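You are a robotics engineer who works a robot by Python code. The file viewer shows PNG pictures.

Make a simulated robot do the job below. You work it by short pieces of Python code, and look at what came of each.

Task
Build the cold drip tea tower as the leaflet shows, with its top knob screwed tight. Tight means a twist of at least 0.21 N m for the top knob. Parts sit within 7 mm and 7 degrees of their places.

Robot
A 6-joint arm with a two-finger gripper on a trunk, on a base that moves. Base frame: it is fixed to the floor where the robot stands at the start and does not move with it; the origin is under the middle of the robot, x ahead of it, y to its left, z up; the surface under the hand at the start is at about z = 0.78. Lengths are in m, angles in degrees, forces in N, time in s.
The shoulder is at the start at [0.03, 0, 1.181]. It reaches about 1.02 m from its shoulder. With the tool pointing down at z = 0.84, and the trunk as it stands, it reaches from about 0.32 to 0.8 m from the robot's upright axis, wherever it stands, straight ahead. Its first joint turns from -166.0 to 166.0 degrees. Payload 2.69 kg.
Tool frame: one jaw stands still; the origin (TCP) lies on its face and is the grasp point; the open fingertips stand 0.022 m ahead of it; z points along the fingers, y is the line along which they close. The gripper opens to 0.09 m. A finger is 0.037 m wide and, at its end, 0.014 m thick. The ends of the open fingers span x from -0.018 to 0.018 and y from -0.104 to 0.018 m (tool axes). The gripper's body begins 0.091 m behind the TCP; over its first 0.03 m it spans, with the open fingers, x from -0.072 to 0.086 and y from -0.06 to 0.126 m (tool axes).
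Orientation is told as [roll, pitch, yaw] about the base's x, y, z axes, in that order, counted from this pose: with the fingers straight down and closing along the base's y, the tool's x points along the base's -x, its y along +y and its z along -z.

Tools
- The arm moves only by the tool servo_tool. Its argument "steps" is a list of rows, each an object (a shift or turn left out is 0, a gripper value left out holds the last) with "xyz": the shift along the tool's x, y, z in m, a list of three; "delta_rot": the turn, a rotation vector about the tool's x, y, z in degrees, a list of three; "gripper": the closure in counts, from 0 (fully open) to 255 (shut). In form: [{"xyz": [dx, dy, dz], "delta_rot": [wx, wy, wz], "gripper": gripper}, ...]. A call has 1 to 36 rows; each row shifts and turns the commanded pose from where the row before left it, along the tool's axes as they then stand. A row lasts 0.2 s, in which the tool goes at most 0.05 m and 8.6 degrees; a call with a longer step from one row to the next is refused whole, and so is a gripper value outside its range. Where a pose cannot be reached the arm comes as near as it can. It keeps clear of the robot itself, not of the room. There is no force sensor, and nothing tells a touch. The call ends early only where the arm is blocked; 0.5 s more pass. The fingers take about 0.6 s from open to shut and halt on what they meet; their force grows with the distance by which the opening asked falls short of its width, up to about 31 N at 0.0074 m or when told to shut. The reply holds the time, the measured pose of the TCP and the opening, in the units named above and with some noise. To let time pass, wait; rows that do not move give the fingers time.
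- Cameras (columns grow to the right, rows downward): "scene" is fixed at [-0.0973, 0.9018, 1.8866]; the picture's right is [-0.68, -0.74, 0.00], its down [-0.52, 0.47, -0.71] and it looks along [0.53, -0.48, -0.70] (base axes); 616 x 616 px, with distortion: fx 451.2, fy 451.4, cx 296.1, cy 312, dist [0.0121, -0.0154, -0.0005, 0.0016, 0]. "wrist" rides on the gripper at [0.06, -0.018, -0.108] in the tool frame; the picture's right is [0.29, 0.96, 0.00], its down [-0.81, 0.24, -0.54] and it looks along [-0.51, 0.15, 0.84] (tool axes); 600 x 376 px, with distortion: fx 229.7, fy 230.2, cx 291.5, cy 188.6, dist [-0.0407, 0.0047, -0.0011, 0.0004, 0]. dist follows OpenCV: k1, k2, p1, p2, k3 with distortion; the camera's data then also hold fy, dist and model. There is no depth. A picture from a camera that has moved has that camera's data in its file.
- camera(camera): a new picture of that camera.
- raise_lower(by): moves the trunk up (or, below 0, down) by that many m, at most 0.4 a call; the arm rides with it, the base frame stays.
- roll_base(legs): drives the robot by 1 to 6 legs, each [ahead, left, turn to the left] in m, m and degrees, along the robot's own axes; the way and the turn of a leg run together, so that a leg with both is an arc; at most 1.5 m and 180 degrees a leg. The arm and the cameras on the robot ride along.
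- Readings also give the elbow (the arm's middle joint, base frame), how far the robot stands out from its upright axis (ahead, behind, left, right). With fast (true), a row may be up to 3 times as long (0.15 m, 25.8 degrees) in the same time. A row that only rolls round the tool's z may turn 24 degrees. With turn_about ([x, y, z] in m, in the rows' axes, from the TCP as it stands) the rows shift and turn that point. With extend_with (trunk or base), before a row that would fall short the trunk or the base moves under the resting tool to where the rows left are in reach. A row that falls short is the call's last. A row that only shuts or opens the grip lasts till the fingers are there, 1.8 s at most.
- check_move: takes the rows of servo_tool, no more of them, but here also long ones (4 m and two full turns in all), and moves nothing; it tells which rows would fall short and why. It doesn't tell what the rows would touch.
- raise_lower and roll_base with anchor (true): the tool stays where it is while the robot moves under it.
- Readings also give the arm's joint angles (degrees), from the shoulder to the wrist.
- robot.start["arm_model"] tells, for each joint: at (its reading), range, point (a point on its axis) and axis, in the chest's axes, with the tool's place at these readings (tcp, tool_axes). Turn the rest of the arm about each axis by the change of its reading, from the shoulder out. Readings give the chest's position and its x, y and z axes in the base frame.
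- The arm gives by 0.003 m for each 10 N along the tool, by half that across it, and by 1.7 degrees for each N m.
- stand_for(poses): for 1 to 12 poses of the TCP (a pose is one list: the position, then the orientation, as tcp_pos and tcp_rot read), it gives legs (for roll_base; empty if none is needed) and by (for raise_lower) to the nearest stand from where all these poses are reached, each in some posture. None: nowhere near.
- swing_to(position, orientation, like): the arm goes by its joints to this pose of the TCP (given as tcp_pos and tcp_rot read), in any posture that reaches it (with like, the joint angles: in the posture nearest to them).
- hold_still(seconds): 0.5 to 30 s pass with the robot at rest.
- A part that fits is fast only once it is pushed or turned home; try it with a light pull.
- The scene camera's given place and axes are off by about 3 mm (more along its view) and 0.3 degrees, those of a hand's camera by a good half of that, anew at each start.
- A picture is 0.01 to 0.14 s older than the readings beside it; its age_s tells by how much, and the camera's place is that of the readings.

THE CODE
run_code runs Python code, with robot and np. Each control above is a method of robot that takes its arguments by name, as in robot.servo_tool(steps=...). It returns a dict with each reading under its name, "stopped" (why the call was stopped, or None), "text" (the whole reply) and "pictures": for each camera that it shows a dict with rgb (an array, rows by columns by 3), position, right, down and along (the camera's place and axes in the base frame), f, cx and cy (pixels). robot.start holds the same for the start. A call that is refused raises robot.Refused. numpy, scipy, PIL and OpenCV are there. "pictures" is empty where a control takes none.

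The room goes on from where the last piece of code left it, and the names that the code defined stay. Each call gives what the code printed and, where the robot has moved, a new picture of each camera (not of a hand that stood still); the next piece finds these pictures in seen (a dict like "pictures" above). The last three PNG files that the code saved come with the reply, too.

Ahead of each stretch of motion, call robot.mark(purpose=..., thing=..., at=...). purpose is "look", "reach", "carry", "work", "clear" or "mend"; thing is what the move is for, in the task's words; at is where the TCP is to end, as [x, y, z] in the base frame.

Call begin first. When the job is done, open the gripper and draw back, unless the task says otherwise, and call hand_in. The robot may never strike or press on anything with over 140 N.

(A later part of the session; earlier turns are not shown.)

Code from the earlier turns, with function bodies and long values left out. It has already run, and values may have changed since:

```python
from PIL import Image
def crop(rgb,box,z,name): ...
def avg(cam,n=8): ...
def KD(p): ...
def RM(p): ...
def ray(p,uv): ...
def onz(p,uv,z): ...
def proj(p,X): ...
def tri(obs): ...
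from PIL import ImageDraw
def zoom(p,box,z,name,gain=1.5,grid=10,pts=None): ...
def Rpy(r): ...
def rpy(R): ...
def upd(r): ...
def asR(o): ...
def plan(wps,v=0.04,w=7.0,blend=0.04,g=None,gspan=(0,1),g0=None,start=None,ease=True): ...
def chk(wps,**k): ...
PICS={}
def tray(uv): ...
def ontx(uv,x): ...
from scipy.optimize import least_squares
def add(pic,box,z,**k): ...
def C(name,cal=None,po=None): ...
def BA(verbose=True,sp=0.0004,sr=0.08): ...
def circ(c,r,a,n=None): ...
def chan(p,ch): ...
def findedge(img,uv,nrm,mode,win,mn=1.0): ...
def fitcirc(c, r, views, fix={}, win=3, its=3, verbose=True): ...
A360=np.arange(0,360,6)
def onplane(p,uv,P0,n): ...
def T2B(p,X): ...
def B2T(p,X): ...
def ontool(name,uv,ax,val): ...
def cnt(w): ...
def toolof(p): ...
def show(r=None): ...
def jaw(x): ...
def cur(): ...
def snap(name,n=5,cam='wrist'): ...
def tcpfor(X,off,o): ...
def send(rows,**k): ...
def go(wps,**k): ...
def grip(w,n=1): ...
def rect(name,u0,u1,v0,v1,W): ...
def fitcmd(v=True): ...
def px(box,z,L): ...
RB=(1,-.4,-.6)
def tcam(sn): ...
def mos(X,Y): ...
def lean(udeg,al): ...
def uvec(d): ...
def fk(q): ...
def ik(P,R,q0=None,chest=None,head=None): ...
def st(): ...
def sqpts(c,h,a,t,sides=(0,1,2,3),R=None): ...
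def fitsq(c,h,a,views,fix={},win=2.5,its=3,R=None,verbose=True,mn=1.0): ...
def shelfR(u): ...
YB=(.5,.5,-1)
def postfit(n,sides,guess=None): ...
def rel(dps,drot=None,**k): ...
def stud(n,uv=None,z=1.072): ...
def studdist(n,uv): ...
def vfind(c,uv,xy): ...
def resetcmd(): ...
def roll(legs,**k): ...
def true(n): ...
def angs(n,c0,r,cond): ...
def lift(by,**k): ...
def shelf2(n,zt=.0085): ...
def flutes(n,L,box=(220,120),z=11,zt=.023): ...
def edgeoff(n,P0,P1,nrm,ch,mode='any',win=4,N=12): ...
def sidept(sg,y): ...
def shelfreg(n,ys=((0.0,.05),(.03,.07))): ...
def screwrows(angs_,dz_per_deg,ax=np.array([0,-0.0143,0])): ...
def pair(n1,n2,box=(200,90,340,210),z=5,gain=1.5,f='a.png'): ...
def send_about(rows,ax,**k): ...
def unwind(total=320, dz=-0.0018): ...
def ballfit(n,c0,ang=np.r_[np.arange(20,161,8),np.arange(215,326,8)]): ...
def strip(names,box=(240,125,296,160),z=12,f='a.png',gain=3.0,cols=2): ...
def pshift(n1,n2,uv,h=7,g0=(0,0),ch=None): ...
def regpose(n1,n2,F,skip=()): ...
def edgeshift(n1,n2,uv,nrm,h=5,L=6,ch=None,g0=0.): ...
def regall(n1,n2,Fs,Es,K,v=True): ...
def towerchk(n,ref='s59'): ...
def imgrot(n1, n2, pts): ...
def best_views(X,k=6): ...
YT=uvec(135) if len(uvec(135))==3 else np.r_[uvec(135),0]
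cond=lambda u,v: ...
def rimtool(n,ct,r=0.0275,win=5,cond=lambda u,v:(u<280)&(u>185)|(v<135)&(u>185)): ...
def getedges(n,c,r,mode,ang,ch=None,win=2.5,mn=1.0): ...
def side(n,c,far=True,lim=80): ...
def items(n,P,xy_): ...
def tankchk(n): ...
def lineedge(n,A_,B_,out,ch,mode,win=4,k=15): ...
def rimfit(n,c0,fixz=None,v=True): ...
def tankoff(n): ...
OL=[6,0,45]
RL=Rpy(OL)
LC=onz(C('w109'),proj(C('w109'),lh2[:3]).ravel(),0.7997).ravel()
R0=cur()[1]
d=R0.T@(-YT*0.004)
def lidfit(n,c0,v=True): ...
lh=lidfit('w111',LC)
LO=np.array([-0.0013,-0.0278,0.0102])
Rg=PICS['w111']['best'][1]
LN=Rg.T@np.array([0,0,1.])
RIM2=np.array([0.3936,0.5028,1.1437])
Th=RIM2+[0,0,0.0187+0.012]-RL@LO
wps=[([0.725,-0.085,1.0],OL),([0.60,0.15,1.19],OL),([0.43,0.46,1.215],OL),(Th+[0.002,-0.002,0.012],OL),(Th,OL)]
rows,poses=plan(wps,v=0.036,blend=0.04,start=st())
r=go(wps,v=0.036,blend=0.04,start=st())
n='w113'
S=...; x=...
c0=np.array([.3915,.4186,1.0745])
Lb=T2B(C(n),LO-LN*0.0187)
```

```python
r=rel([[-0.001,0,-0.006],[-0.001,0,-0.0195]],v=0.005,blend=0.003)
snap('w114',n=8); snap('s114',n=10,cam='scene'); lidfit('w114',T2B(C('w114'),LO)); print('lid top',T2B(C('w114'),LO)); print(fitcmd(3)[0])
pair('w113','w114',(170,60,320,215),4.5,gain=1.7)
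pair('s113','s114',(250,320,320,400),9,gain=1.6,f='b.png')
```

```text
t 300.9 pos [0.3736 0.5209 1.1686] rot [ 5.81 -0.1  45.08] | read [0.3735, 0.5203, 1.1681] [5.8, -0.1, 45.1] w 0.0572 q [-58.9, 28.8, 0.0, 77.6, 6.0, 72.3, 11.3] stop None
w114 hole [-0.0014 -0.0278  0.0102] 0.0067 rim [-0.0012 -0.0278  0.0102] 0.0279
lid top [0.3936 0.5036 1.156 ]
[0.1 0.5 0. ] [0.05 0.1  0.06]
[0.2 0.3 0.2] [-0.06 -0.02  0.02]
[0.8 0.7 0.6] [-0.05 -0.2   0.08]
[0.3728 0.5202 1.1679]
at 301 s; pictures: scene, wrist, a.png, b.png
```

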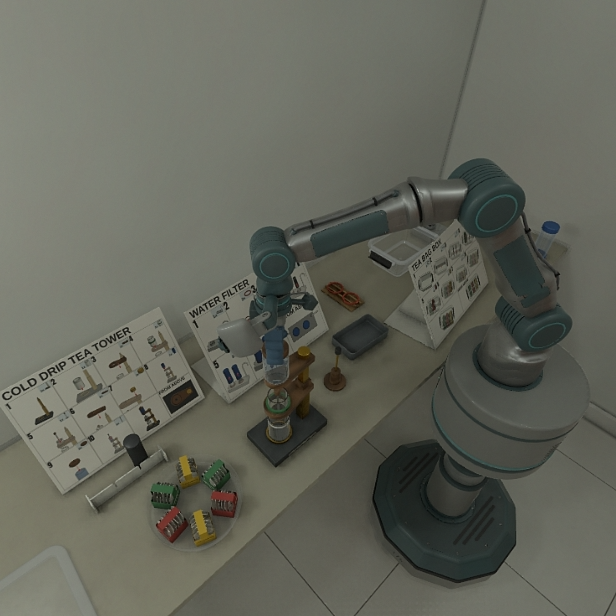

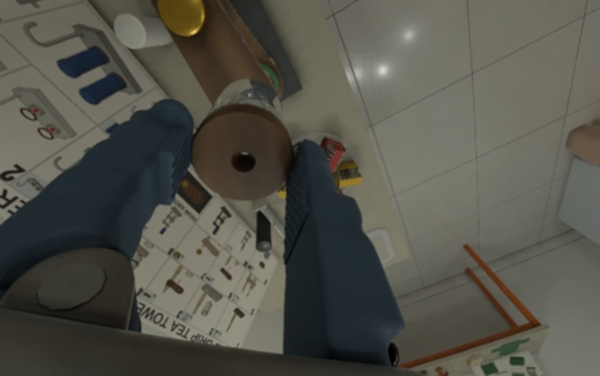

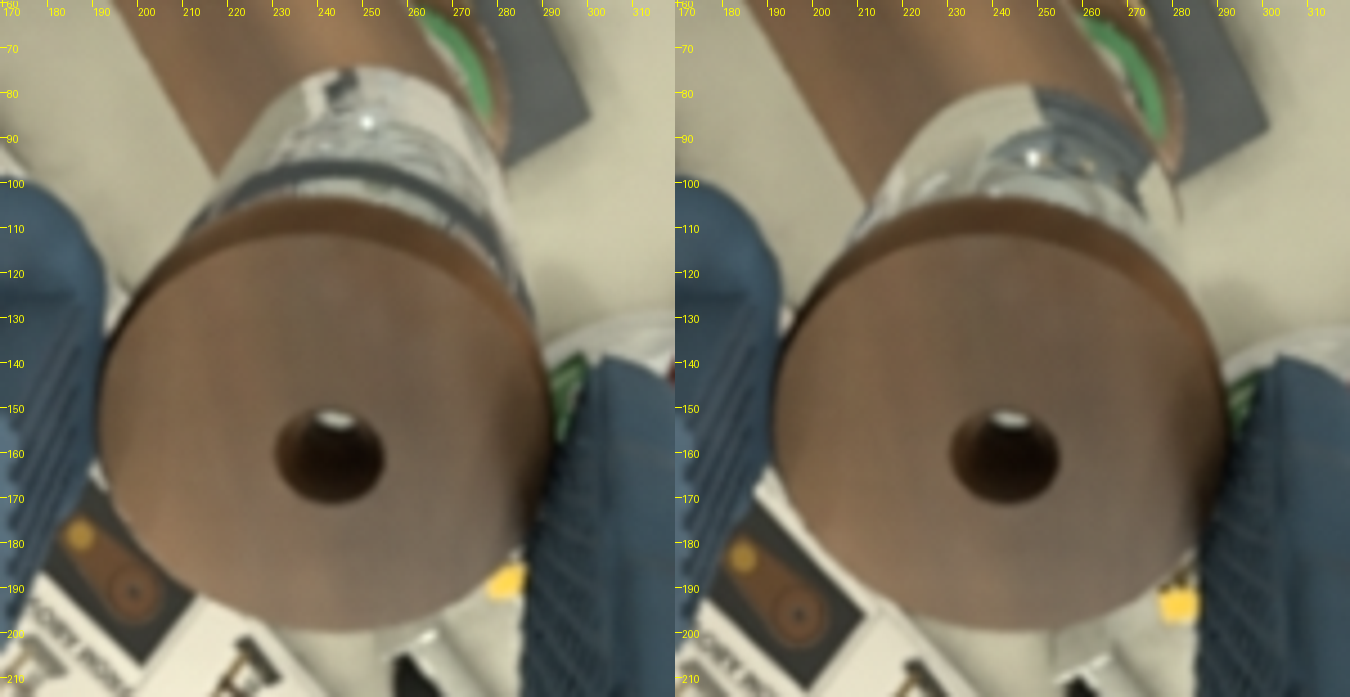

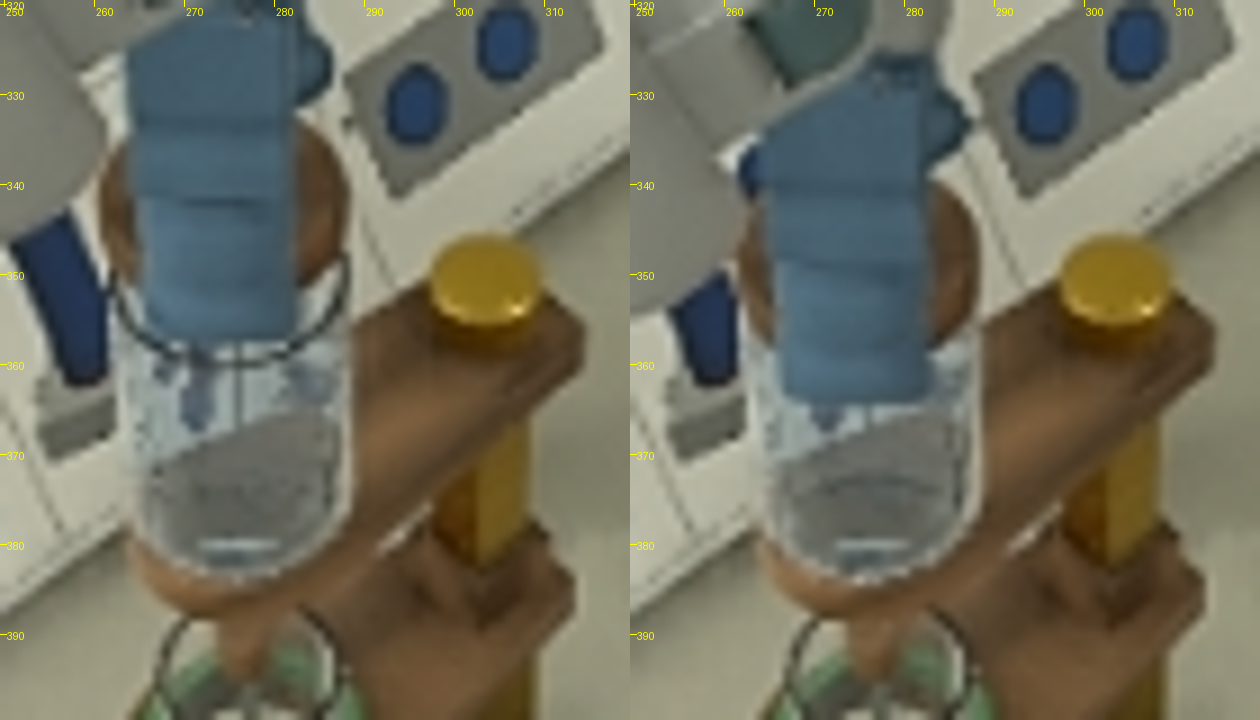

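```python
r=rel([[0,0,-0.0025]],v=0.0013)
snap('w115',n=8); lidfit('w115',T2B(C('w115'),LO)); print('lid top',T2B(C('w115'),LO)); print(fitcmd(3)[0])
pair('w114','w115',(170,60,320,215),4.5,gain=1.7)
```

```text
t 302.0 pos [0.3731 0.5201 1.1682] rot [ 5.87 -0.18 44.99] | read [0.3736, 0.5199, 1.1681] [5.8, -0.1, 44.9] w 0.0572 q [-58.9, 28.7, 0.0, 77.8, 6.0, 72.0, 11.2] stop None
w115 hole [-0.0014 -0.0277  0.0102] 0.0067 rim [-0.0012 -0.0278  0.0102] 0.0279
lid top [0.3923 0.5025 1.1552]
[0.2 0.3 0.1] [-0.07 -0.02  0.02]
[0.8 0.7 0.5] [-0.06 -0.2   0.08]
[ 0.2 -0.1  2.6] [ 0.03 -0.21 -0.  ]
[0.3728 0.5202 1.1655]
at 302 s; pictures: scene, wrist, a.png
```

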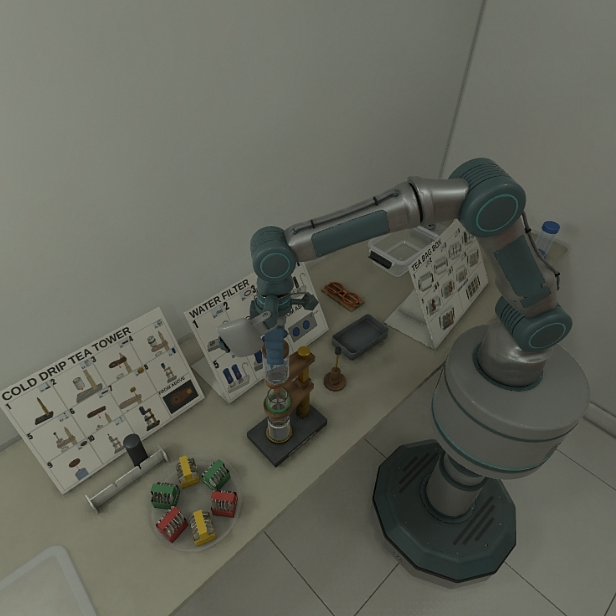

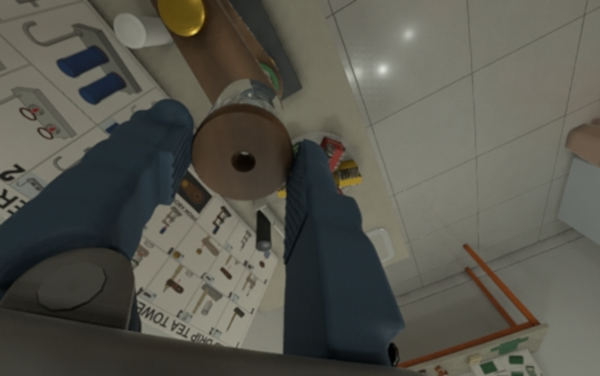

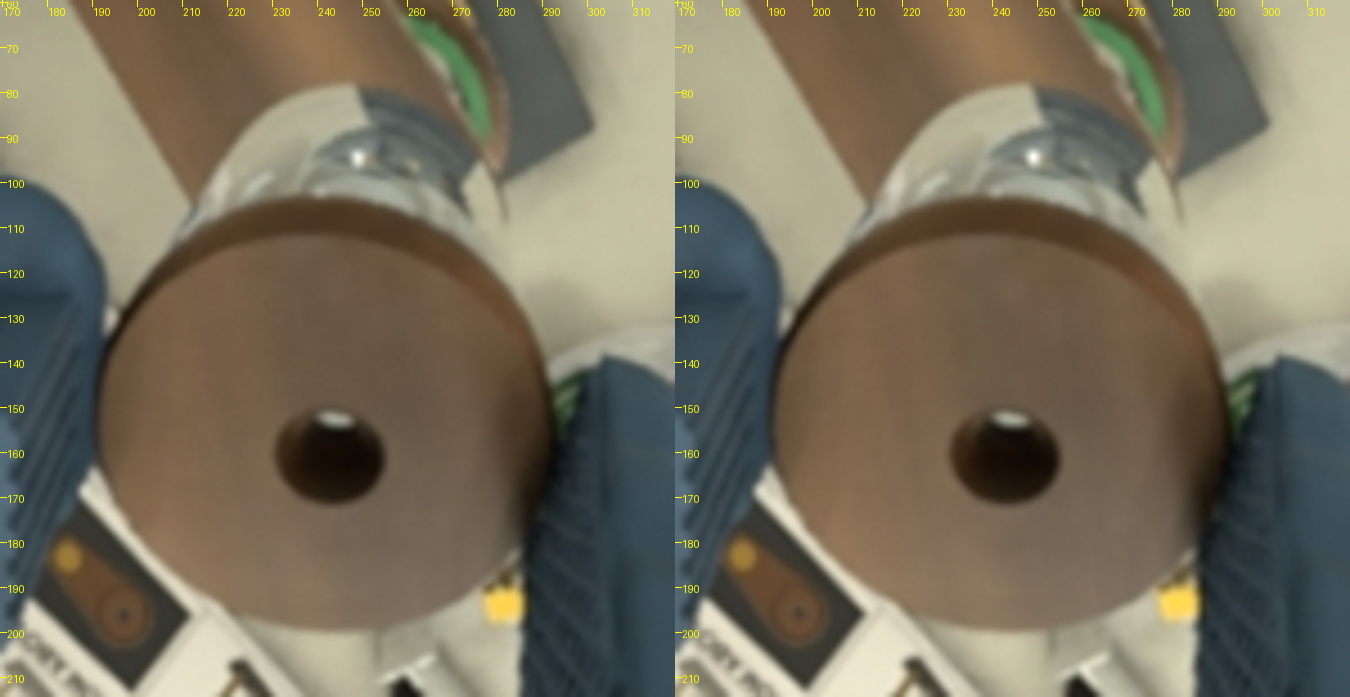

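```python
robot.mark(purpose='clear',thing='lid',at=[0.37,0.523,1.22])
R0=cur()[1]; tv=lambda v:[float(x) for x in R0.T@np.array(v)]
r=send([{'xyz':tv([0,0,0.0022])},{'gripper':cnt(0.072)},{'xyz':tv(YT*0.004+[0,0,0.002])},{'xyz':tv([0,0,0.02])},{'xyz':tv([0,0,0.028])}]); show()
snap('w116',n=8); snap('s116',n=10,cam='scene')
LID=fitcirc([0.3925,0.5027,1.1555],0.0067,[('w116','up',A360,None)],fix={'z':1.1555},win=5)
lt=fitcirc(LID[:3],0.028,[('w116','down',side('w116',LID,True,80),RB)],fix={'z':1.1555},win=3)
c0=np.array([.3915,.4186,1.0745]); fitcirc(c0,0.015,[('w116','down',angs('w116',c0,0.015,lambda u,v:v>3),YB)],fix={'z':1.0745},win=4)
zoom(PICS['w116'],(150,0,340,200),5,'a.png',gain=1.6,pts=np.r_[proj(C('w116'),circ(LID[:3],0.028,A360)),proj(C('w116'),circ(LID[:3],LID[3],A360))])
zoom(PICS['s116'],(245,310,350,410),9,'b.png',gain=1.6)
N0=np.array([0.4207,0.256,0.89]); bv=[t for t in best_views(N0,60) if t[1][0]=='w']; print([(n,tuple(uv.astype(int).tolist()),round(float(d),2)) for z,n,uv,d in bv])
```

```text
t 303.6 pos [0.3682 0.5229 1.2167] rot [ 5.85 -0.11 44.96] | read [0.3681, 0.5236, 1.216] [5.8, -0.1, 44.9] w 0.0722 q [-59.3, 27.6, 0.0, 72.0, 5.8, 78.8, 12.4] stop None
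circle [0.3936 0.5036 1.1555 0.0051] rms 1.00 n [52]
circle [0.3915 0.5016 1.1555 0.0287] rms 0.18 n [33]
circle [0.3909 0.4176 1.0745 0.0152] rms 0.09 n [85]
[('w43', (94, 348), 0.25), ('w46', (100, 336), 0.25), ('w23', (65, 158), 0.27), ('w22', (67, 159), 0.27), ('w80', (144, 63), 0.35), ('w79', (144, 63), 0.35), ('w35', (551, 332), 0.46), ('w21', (125, 165), 0.34), ('w37', (537, 315), 0.47), ('w20', (135, 167), 0.37), ('w81', (158, 122), 0.36), ('w24', (155, 130), 0.4), ('w82', (181, 156), 0.37), ('w68', (371, 164), 0.36), ('w64', (371, 164), 0.36), ('w65', (374, 165), 0.36), ('w69', (374, 164), 0.36), ('w75', (373, 163), 0.36), ('w72', (374, 164), 0.36), ('w61', (373, 163), 0.36), ('w19', (151, 169), 0.4), ('w60', (372, 162), 0.36), ('w58', (370, 161), 0.37), ('w59', (370, 161), 0.37), ('w25', (256, 157), 0.36), ('w83', (212, 182), 0.38), ('w67', (310, 203), 0.37), ('w71', (310, 200), 0.37), ('w74', (309, 202), 0.37), ('w63', (309, 201), 0.37), ('w84', (254, 201), 0.38), ('w85', (293, 201), 0.38), ('w57', (362, 148), 0.41), ('w0', (551, 240), 0.65), ('w2', (408, 294), 0.55), ('w1', (501, 197), 0.62), ('w93', (508, 226), 0.65), ('w99', (344, 194), 0.53)]
at 304 s; pictures: scene, wrist, a.png, b.png
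```

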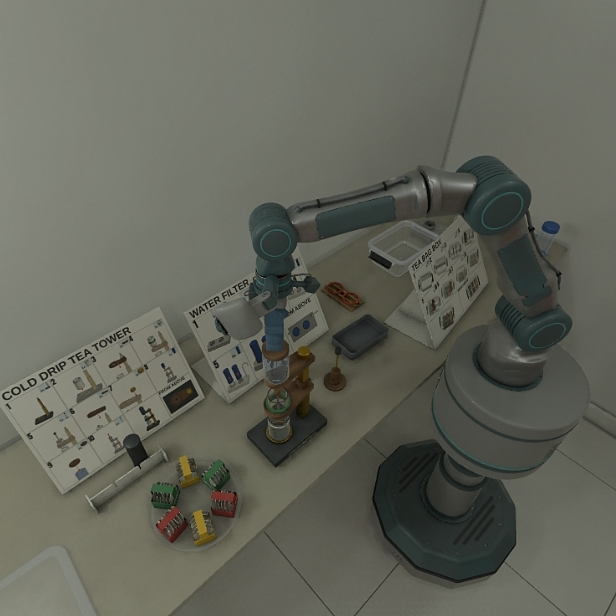

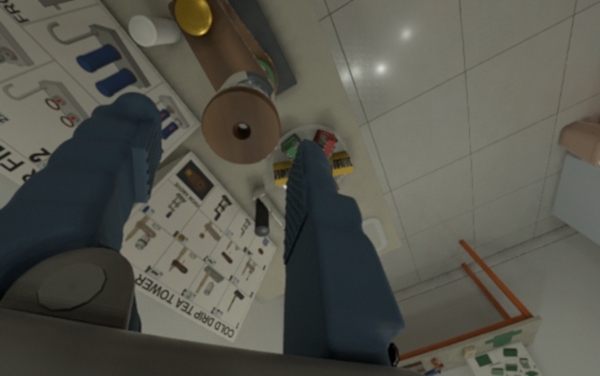

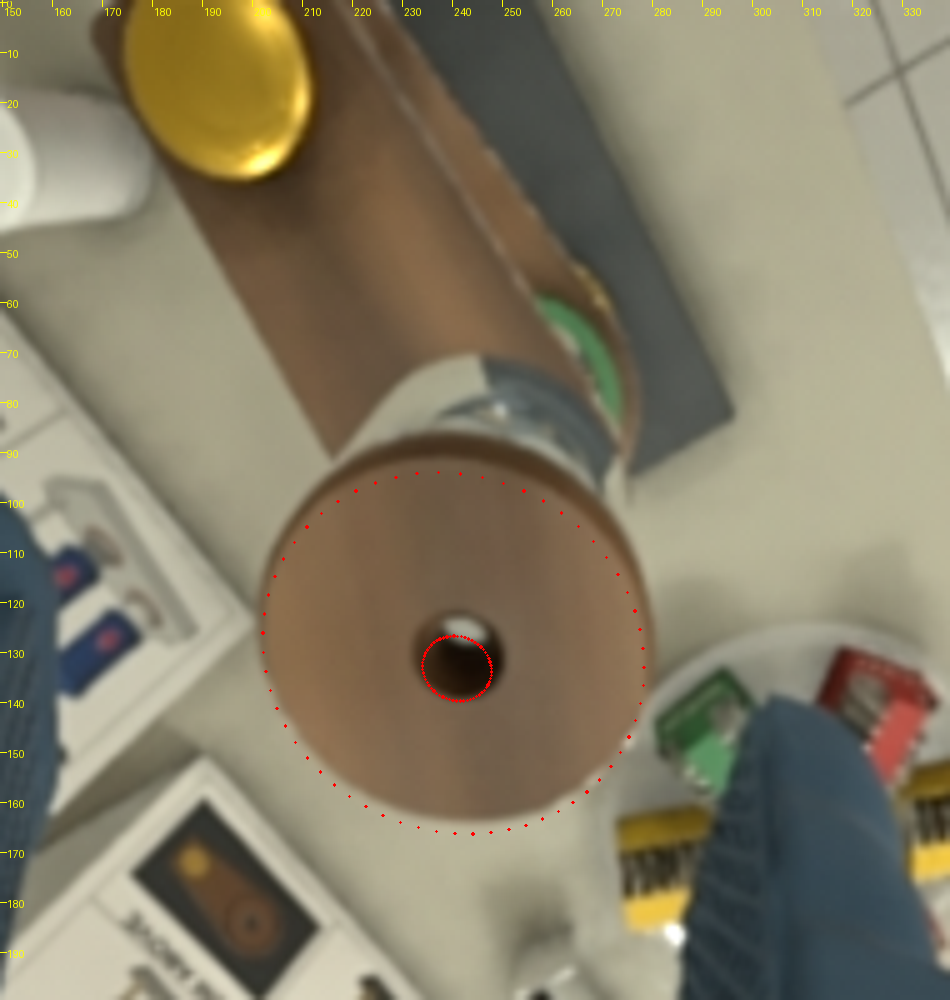

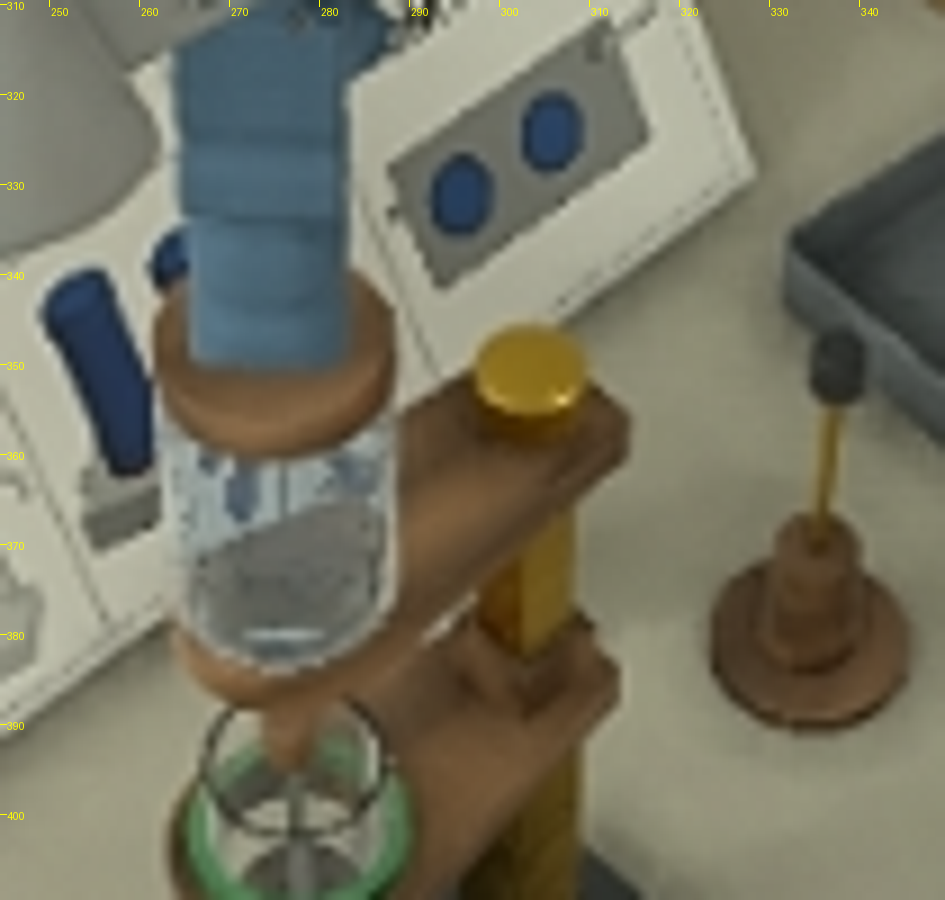

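```python
names=['w80','w81','w61','w25','w57','w93','w35','w99']
ims=[]
for n in names:
    uv=proj(C(n),[0.4207,0.256,0.875]).ravel().astype(int); h=45 if n not in('w93','w99') else 30
    a=zoom(PICS[n],(uv[0]-h,uv[1]-h,uv[0]+h,uv[1]+h),360/(2*h),'a.png',gain=1.8,grid=10,pts=proj(C(n),[[0.4208,0.2554,0.9215],[0.4205,0.2574,0.8372]])); ImageDraw.Draw(a).text((320,345),n,fill='red'); ims.append(a)
im=Image.new('RGB',(1440,720))
for i,a in enumerate(ims): im.paste(a,(360*(i%4),360*(i//4)))
im.save('a.png')
zoom(PICS['w80'],(110,40,210,90),14,'b.png',gain=2)
for y in (60,75,90):
    for P in ([0.43,0.256,0.925],[0.43,0.256,0.98],[0.43,0.256,1.10],[0.385,0.503,1.32]):
        print(y,P,ik(P,[0,0,y])[:2])
```

```text
60 [0.43, 0.256, 0.925] (array([-36.5,  28.8,   0. , 122.6,   0.4,  28.5, -24.6]), np.True_)
60 [0.43, 0.256, 0.98] (array([-36.5,  22.4,   0. , 121.4,   0.3,  36.1, -24.6]), np.True_)
60 [0.43, 0.256, 1.1] (array([-36.5,  11.3,   0. , 114.8,   0.2,  53.8, -24.5]), np.True_)
60 [0.385, 0.503, 1.32] (array([-58.8,  28.6,   0. ,  54.4,   0.1,  96.8,  -2. ]), np.True_)
75 [0.43, 0.256, 0.925] (array([-36.5,  28.8,   0. , 122.6,   0.4,  28.5, -39.6]), np.True_)
75 [0.43, 0.256, 0.98] (array([-36.5,  22.4,   0. , 121.4,   0.3,  36.1, -39.6]), np.True_)
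75 [0.43, 0.256, 1.1] (array([-36.5,  11.3,   0. , 114.8,   0.2,  53.8, -39.5]), np.True_)
75 [0.385, 0.503, 1.32] (array([-58.8,  28.6,   0. ,  54.4,   0.1,  96.8, -17. ]), np.True_)
90 [0.43, 0.256, 0.925] (array([-36.5,  28.8,   0. , 122.6,   0.4,  28.5, -54.6]), np.True_)
90 [0.43, 0.256, 0.98] (array([-36.5,  22.4,   0. , 121.4,   0.3,  36.1, -54.6]), np.True_)
90 [0.43, 0.256, 1.1] (array([-36.5,  11.3,   0. , 114.8,   0.2,  53.8, -54.5]), np.True_)
90 [0.385, 0.503, 1.32] (array([-58.8,  28.6,   0. ,  54.4,   0.1,  96.8, -32. ]), np.True_)
at 304 s; pictures: a.png, b.png
```

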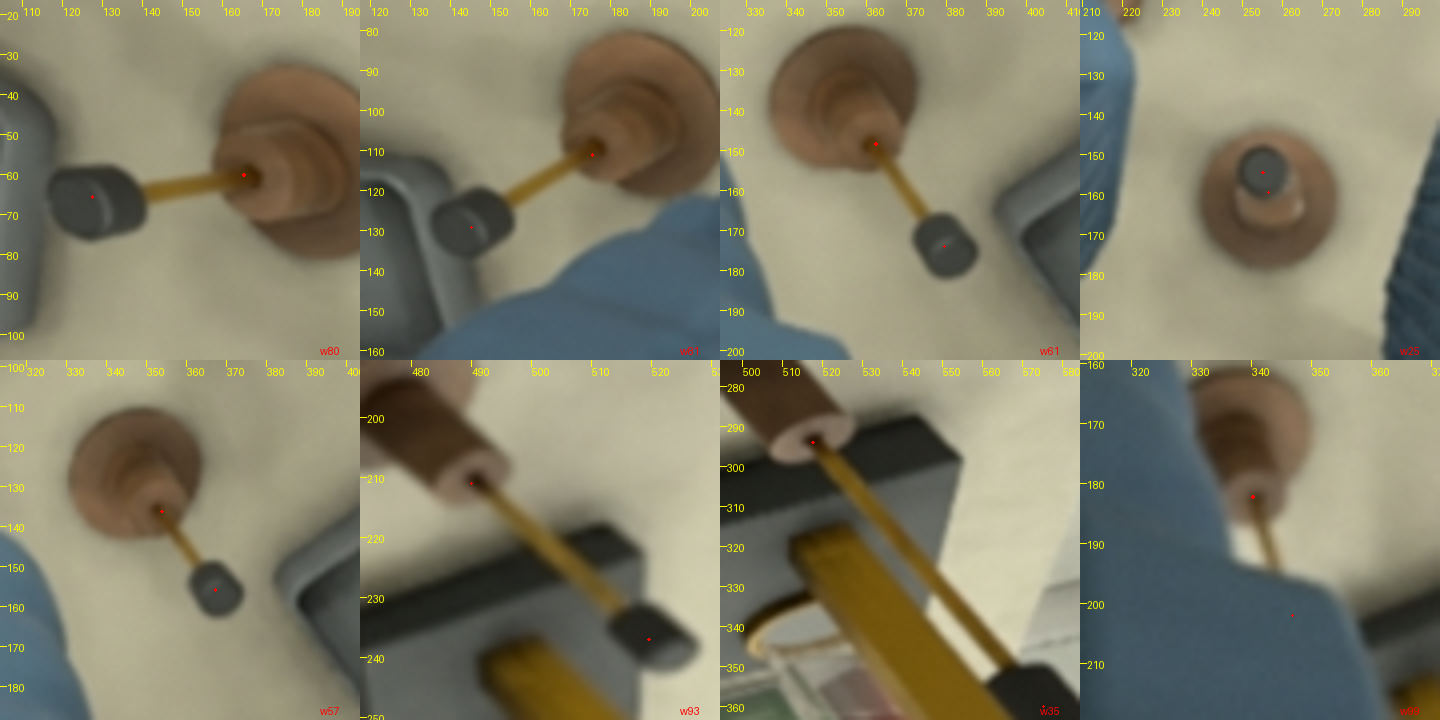

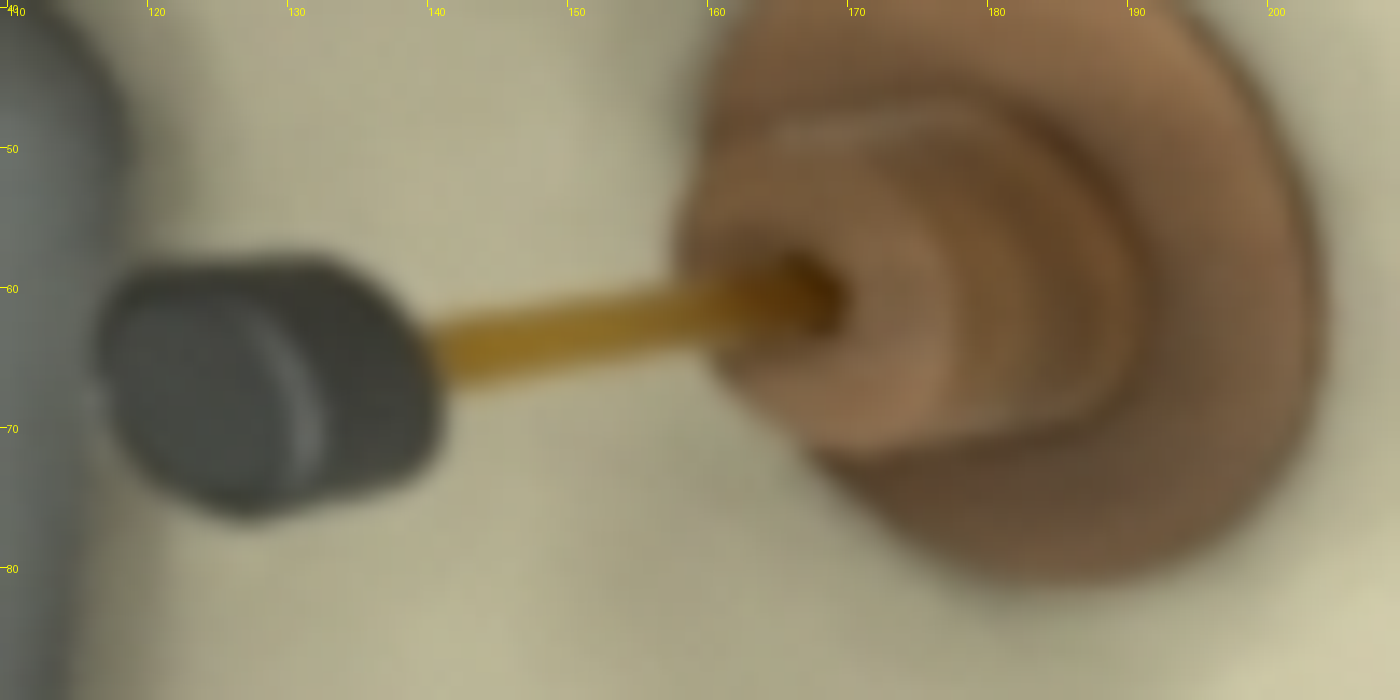

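```python
ON=[0,0,90]
T=np.array([0.4208-0.013,0.2552,0.968])
robot.mark(purpose='reach',thing='valve needle',at=[0.412,0.255,0.93])
wps=[([0.385,0.40,1.22],[3,0,65]),([0.405,0.27,1.15],ON),([0.4075,0.2555,1.05],ON),(T,ON)]
rows,poses=plan(wps,v=0.035,blend=0.04,start=st(),g=cnt(0.036)); print(len(rows),robot.check_move(steps=rows)['text'])
pts=np.array([[x,y,z] for x in(-.018,.018) for y,z in((0.018,0.022),(-0.09,0.015))]+[[x,y,z] for x in(-.08,-0.04,0,.086) for y in(-.06,0,.06,.14) for z in(-0.091,-0.15)])
def dtower(X):
    d1=np.maximum(np.linalg.norm(X[:,:2]-[0.392,0.503],axis=1)-0.03,X[:,2]-1.156); d2=np.max([np.abs(X[:,0]-0.392)-0.028,np.abs(X[:,1]-0.45)-0.056,X[:,2]-1.077],0); return min(d1.min(),d2.min())
dm=[dtower(p+pts@R.T) for p,R in poses]; print(np.round(dm,3))
if min(dm)>0.02:
    r=go(wps,v=0.035,blend=0.04,start=st(),g=cnt(0.036))
    snap('w117',n=8); snap('s117',n=10,cam='scene')
    zoom(PICS['w117'],(210,50,340,180),8,'a.png',gain=2.0)
    zoom(PICS['s117'],(305,310,365,395),11,'b.png',gain=1.6)
```

```text
15 every row is in reach
[0.039 0.041 0.042 0.04  0.067 0.097 0.081 0.079 0.1   0.112 0.092 0.058 0.059 0.059 0.059]
t 307.0 pos [0.4095 0.2537 0.9677] rot [ 0.21  0.23 89.84] | read [0.4101, 0.2535, 0.9667] [0.2, 0.2, 89.8] w 0.0363 q [-38.6, 22.0, 0.0, 124.8, -0.3, 33.3, -51.7] stop None
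at 307 s; pictures: scene, wrist, a.png, b.png
```

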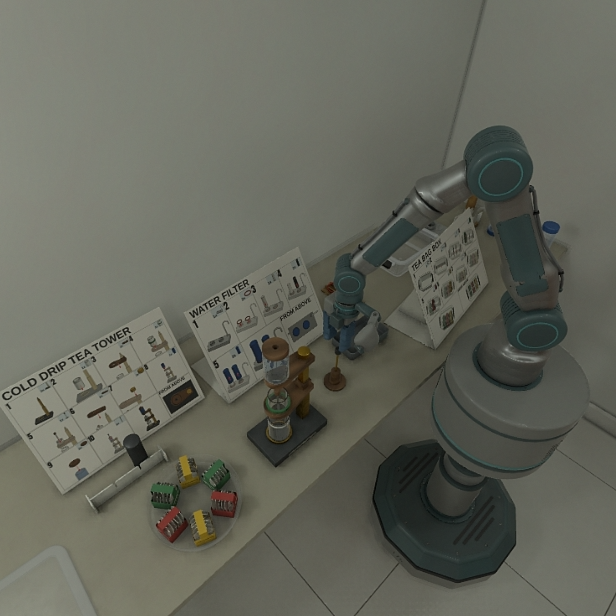

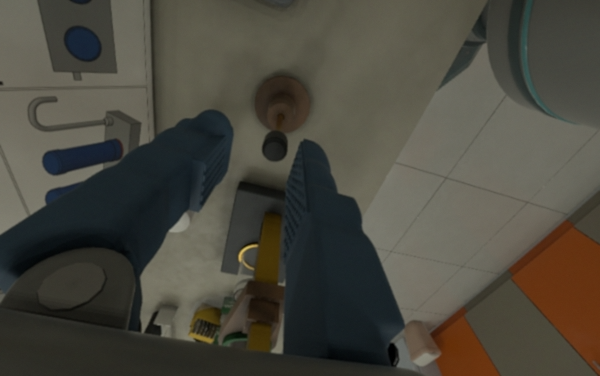

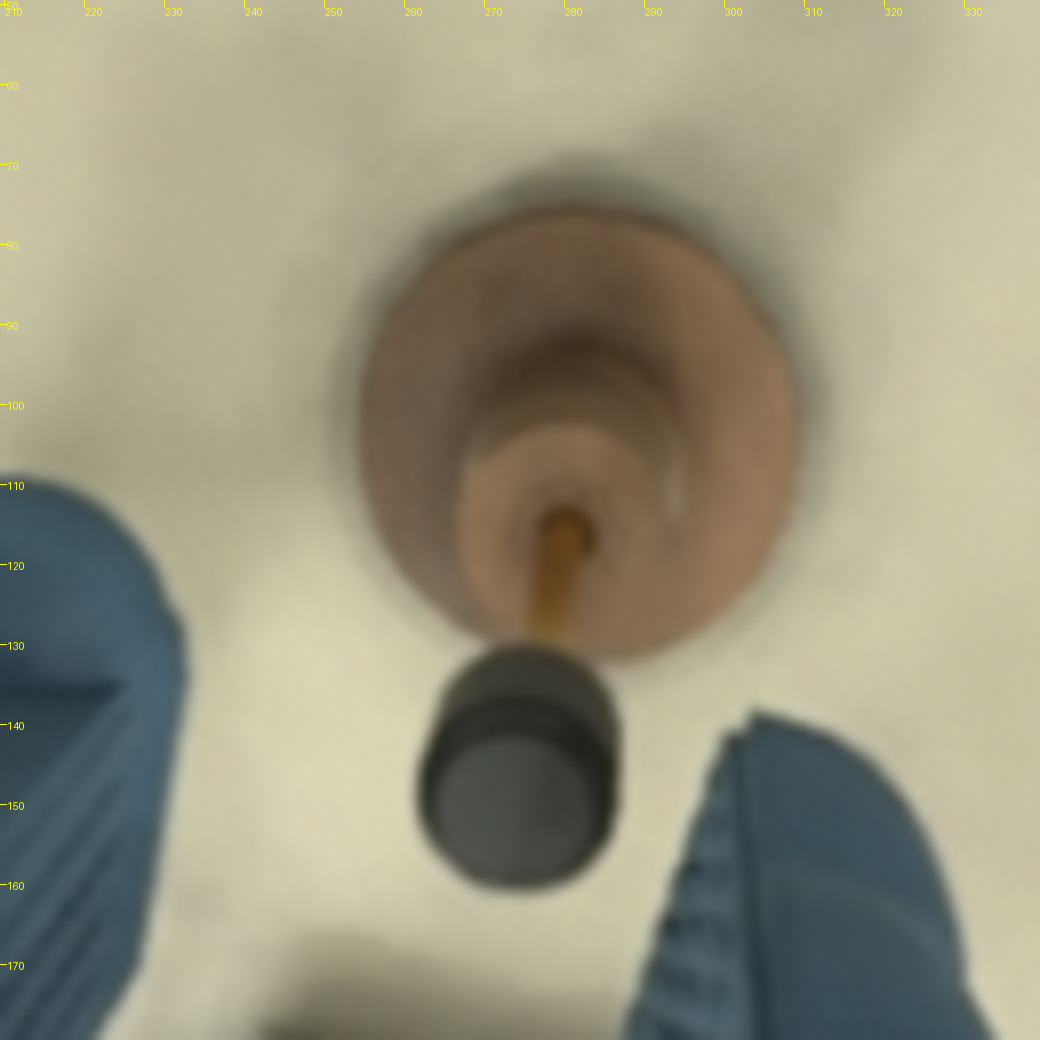

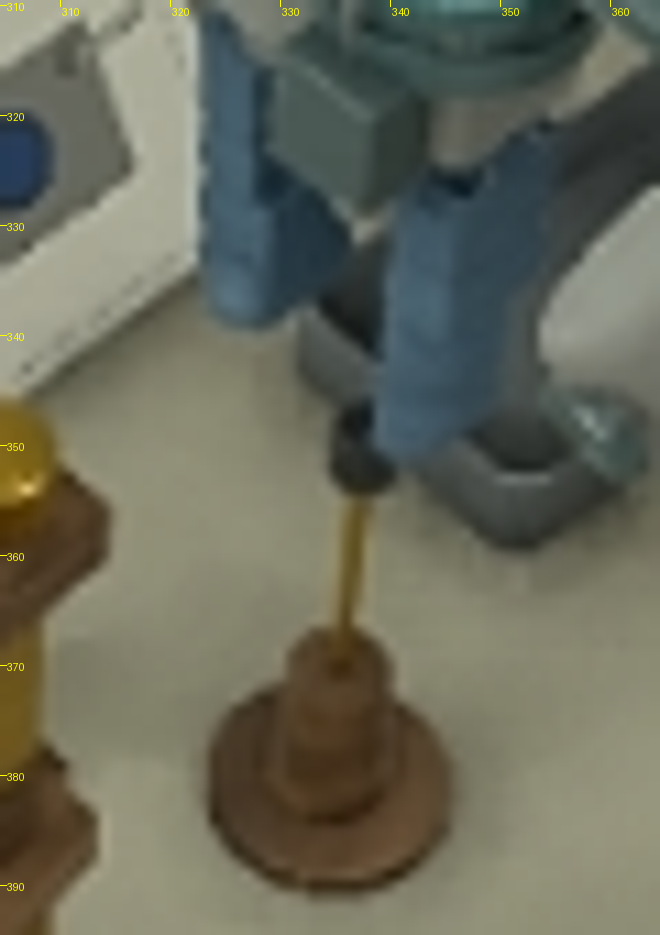

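```python
NV=['w117','w80','w81','w61','w57','w93','w25']
x=np.array([0.4208,0.2554,0.926,0.911,0.0087]+[0,0]*len(NV))
for it in range(4):
    OB=[]
    for j,n in enumerate(NV):
        o=np.r_[x[5+2*j:7+2*j],0]
        for k,far in ((2,True),(3,False)):
            c=np.r_[x[:2],x[k]]+o; a=side(n,c,far,80)
            if not far: a=a[np.abs(a-a.mean())>22]
            OB.append((j,n,k)+getedges(n,c,x[4],'up',a,win=3 if it<2 else 1.5,mn=3))
    f=lambda y:np.concatenate([np.sum((proj(C(n),circ(np.r_[y[:2]+y[5+2*j:7+2*j],y[k]],y[4],a))-e)*nn,1)/.3 for j,n,k,a,e,nn in OB if len(a)]+[y[5:]/.0008])
    S=least_squares(f,x,x_scale=1e-3,loss='soft_l1'); x=S.x
print(x.round(4),np.sqrt(np.mean(S.fun**2))*.3)
NK=x.copy(); c=np.r_[x[:2]+x[5:7],x[2]]; cb=np.r_[c[:2],x[3]]
print('top',B2T(C('w117'),c),'bottom',B2T(C('w117'),cb))
hh=fitcirc([0.4205,0.2574,0.8372],0.0135,[('w117','down',side('w117',c,False,60),None)],fix={'z':0.8372},win=3)
zoom(PICS['w117'],(250,95,305,170),13,'a.png',gain=2.2,pts=np.r_[proj(C('w117'),circ(c,x[4],A360)),proj(C('w117'),circ(cb,x[4],A360)),proj(C('w117'),circ([0.4205,0.2574,0.8372],0.0035,A360))])
print(fitcmd(2)[0])
```

```text
[ 0.4206  0.2559  0.9298  0.914   0.0085 -0.0007 -0.0003  0.0009  0.0012 -0.0013  0.0008  0.0004 -0.      0.0006  0.     -0.0007 -0.0007  0.0004 -0.0006] 0.1544686834614837
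top [-0.0018 -0.0111  0.0388] bottom [-0.0019 -0.0111  0.0546]
circle [0.4185 0.257  0.8372 0.0131] rms 0.09 n [22]
[-1.9 -0.1 -0.9] [-0.03 -0.16 -0.03]
[-0.2 -1.5 -1.2] [-0.22  0.2  -0.16]
[0.4097 0.2552 0.9689]
at 307 s; pictures: a.png
```

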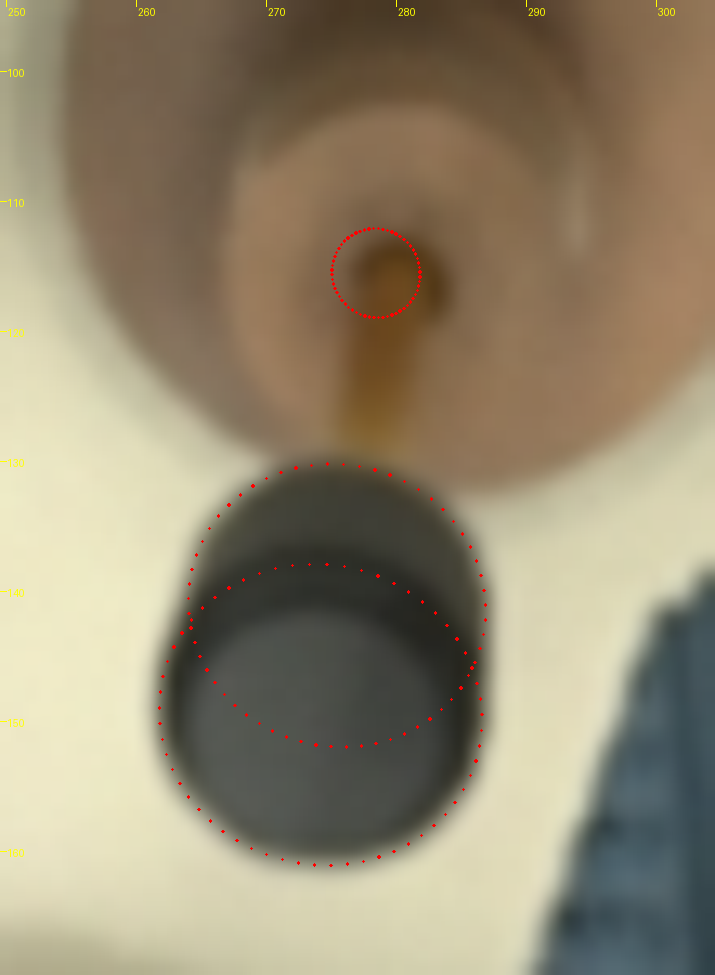

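```python
r=rel([[0.0008,0.0008,-0.037]],v=0.012)
snap('w118',n=8); snap('s118',n=10,cam='scene')
def nkfit(n,ct,z=None,win=4):
    # knob centre in the tool frame from its top and bottom arcs (knob upright in the world)
    c=T2B(C(n),ct); x=c.copy()
    if z: x[2]=z
    for it in range(3):
        OB=[]
        for dz,far in ((0,True),(-0.0158,False)):
            cc=x+[0,0,dz]; a=side(n,cc,far,55)
            if not far: a=a[np.abs(a-a.mean())>18]
            OB.append((dz,)+getedges(n,cc,0.0085,'up',a,win=win if it==0 else 1.5,mn=2))
        f=lambda y:np.concatenate([np.sum((proj(C(n),circ(np.r_[y,x[2]+dz],0.0085,a))-e)*nn,1) for dz,a,e,nn in OB if len(a)])
        S=least_squares(f,x[:2],x_scale=1e-3,loss='soft_l1',f_scale=.3); x[:2]=S.x
    print(n,'knob top',x,'tool',B2T(C(n),x),'rms %.2f'%np.sqrt(np.mean(S.fun**2)),len(S.fun)); return x
k=nkfit('w118',B2T(C('w118'),[0.4203,0.2557,0.9298]),0.9298)
zoom(PICS['w118'],(200,80,340,220),7,'a.png',gain=2.2,pts=np.r_[proj(C('w118'),circ(k,0.0085,A360)),proj(C('w118'),circ(k-[0,0,.0158],0.0085,A360))])
zoom(PICS['s118'],(305,310,365,395),11,'b.png',gain=1.6)
print(fitcmd(2)[0])
```

```text
t 308.5 pos [0.4103 0.2547 0.9305] rot [ 0.13  0.17 89.76] | read [0.411, 0.2545, 0.931] [0.2, 0.2, 89.7] w 0.0363 q [-38.7, 26.7, 0.0, 125.4, -0.4, 28.0, -51.6] stop None
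w118 knob top [0.4199 0.2545 0.9298] tool [ 0.0004 -0.0103  0.0003] rms 0.10 39
[-0.1 -1.4 -1.2] [-0.21  0.2  -0.15]
[-0.3 -1.4 -1.3] [-0.16  0.12 -0.24]
[0.4106 0.2561 0.9318]
at 309 s; pictures: scene, wrist, a.png, b.png
```

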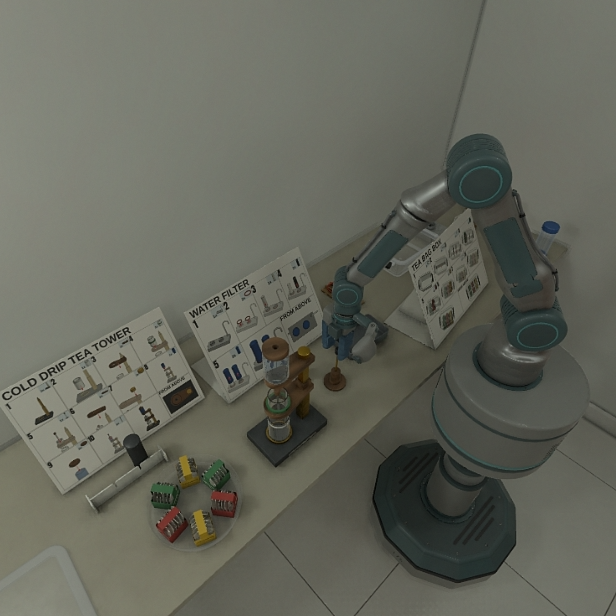

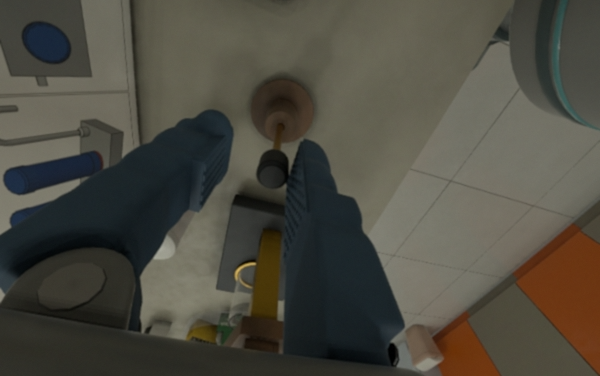

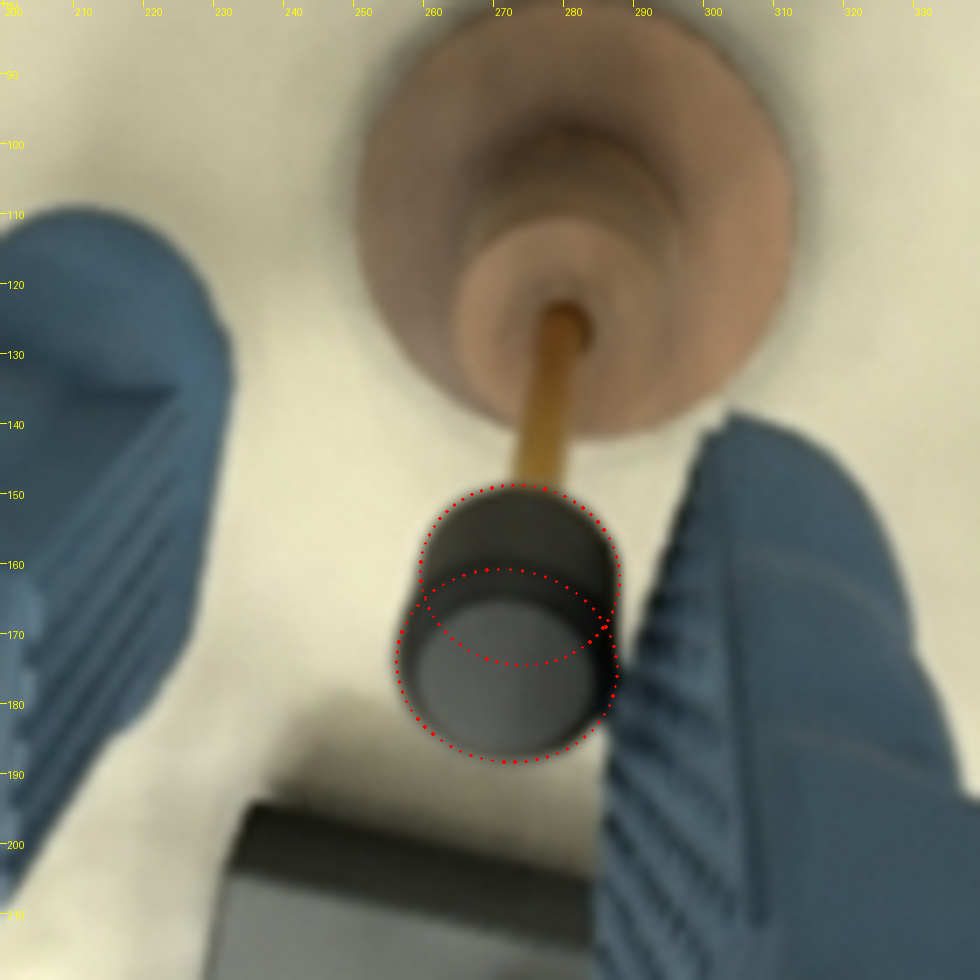

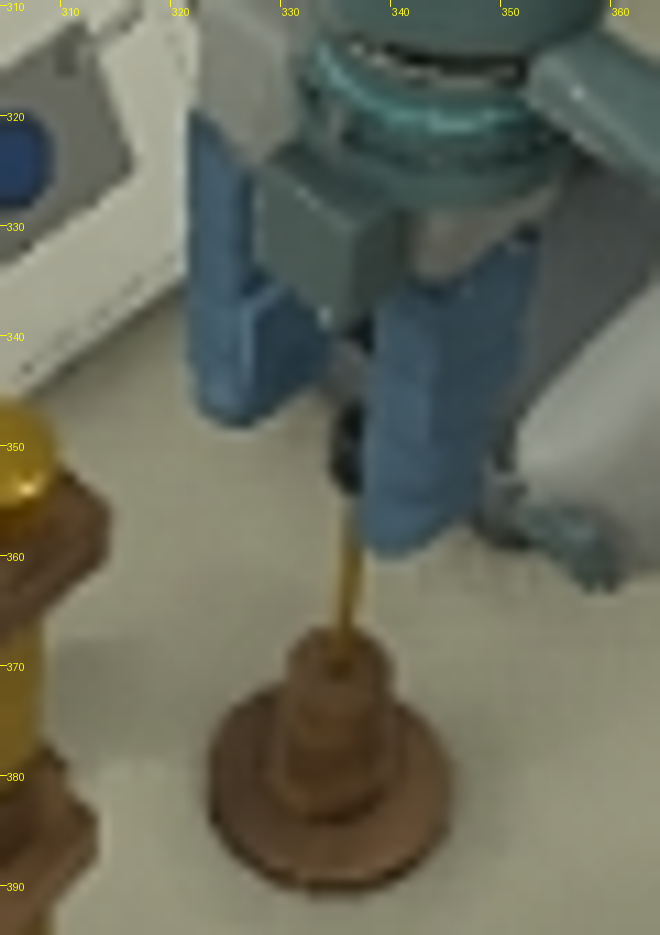

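```python
r=send([{'xyz':[0,-0.0016,-0.0012]},{'xyz':[0,0,0]},{'gripper':255}]); show()
snap('w119',n=8); snap('s119',n=10,cam='scene')
k=nkfit('w119',[0,-0.0078,0.002],0.9298); NO=B2T(C('w119'),k)
robot.mark(purpose='carry',thing='valve needle',at=[0.385,0.503,1.18])
if 0.013<r['grip_width']<0.022:
    r=rel([[0,-0.0005,0.03]],v=0.01)
    snap('w120',n=8); snap('s120',n=10,cam='scene'); nkfit('w120',NO)
    print('holder',pshift('s118','s119',(334,386),h=6)[0],pshift('s118','s120',(334,386),h=6)[0])
    pair('w119','w120',(215,70,335,210),5.8,gain=2.2)
    pair('s119','s120',(305,310,365,395),10,gain=1.6,f='b.png')
```

```text
t 309.9 pos [0.4116 0.2554 0.9321] rot [ 0.19  0.2  89.75] | read [0.4118, 0.2551, 0.9317] [0.2, 0.2, 89.7] w 0.0167 q [-38.6, 26.7, 0.0, 125.0, -0.3, 28.4, -51.7] stop None
w119 knob top [0.419  0.2559 0.9298] tool [-0.0003 -0.0076  0.0027] rms 0.16 39
t 311.4 pos [0.412  0.254  0.9627] rot [ 0.2   0.2  89.72] | read [0.4119, 0.2542, 0.963] [0.2, 0.2, 89.7] w 0.0161 q [-38.6, 22.9, 0.0, 124.5, -0.3, 32.6, -51.8] stop None
w120 knob top [0.4195 0.2539 0.9597] tool [-0.     -0.0075  0.0027] rms 0.37 35
holder [ 0.0771 -0.2852] [ 0.0694 -0.3867]
at 311 s; pictures: scene, wrist, a.png, b.png
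```

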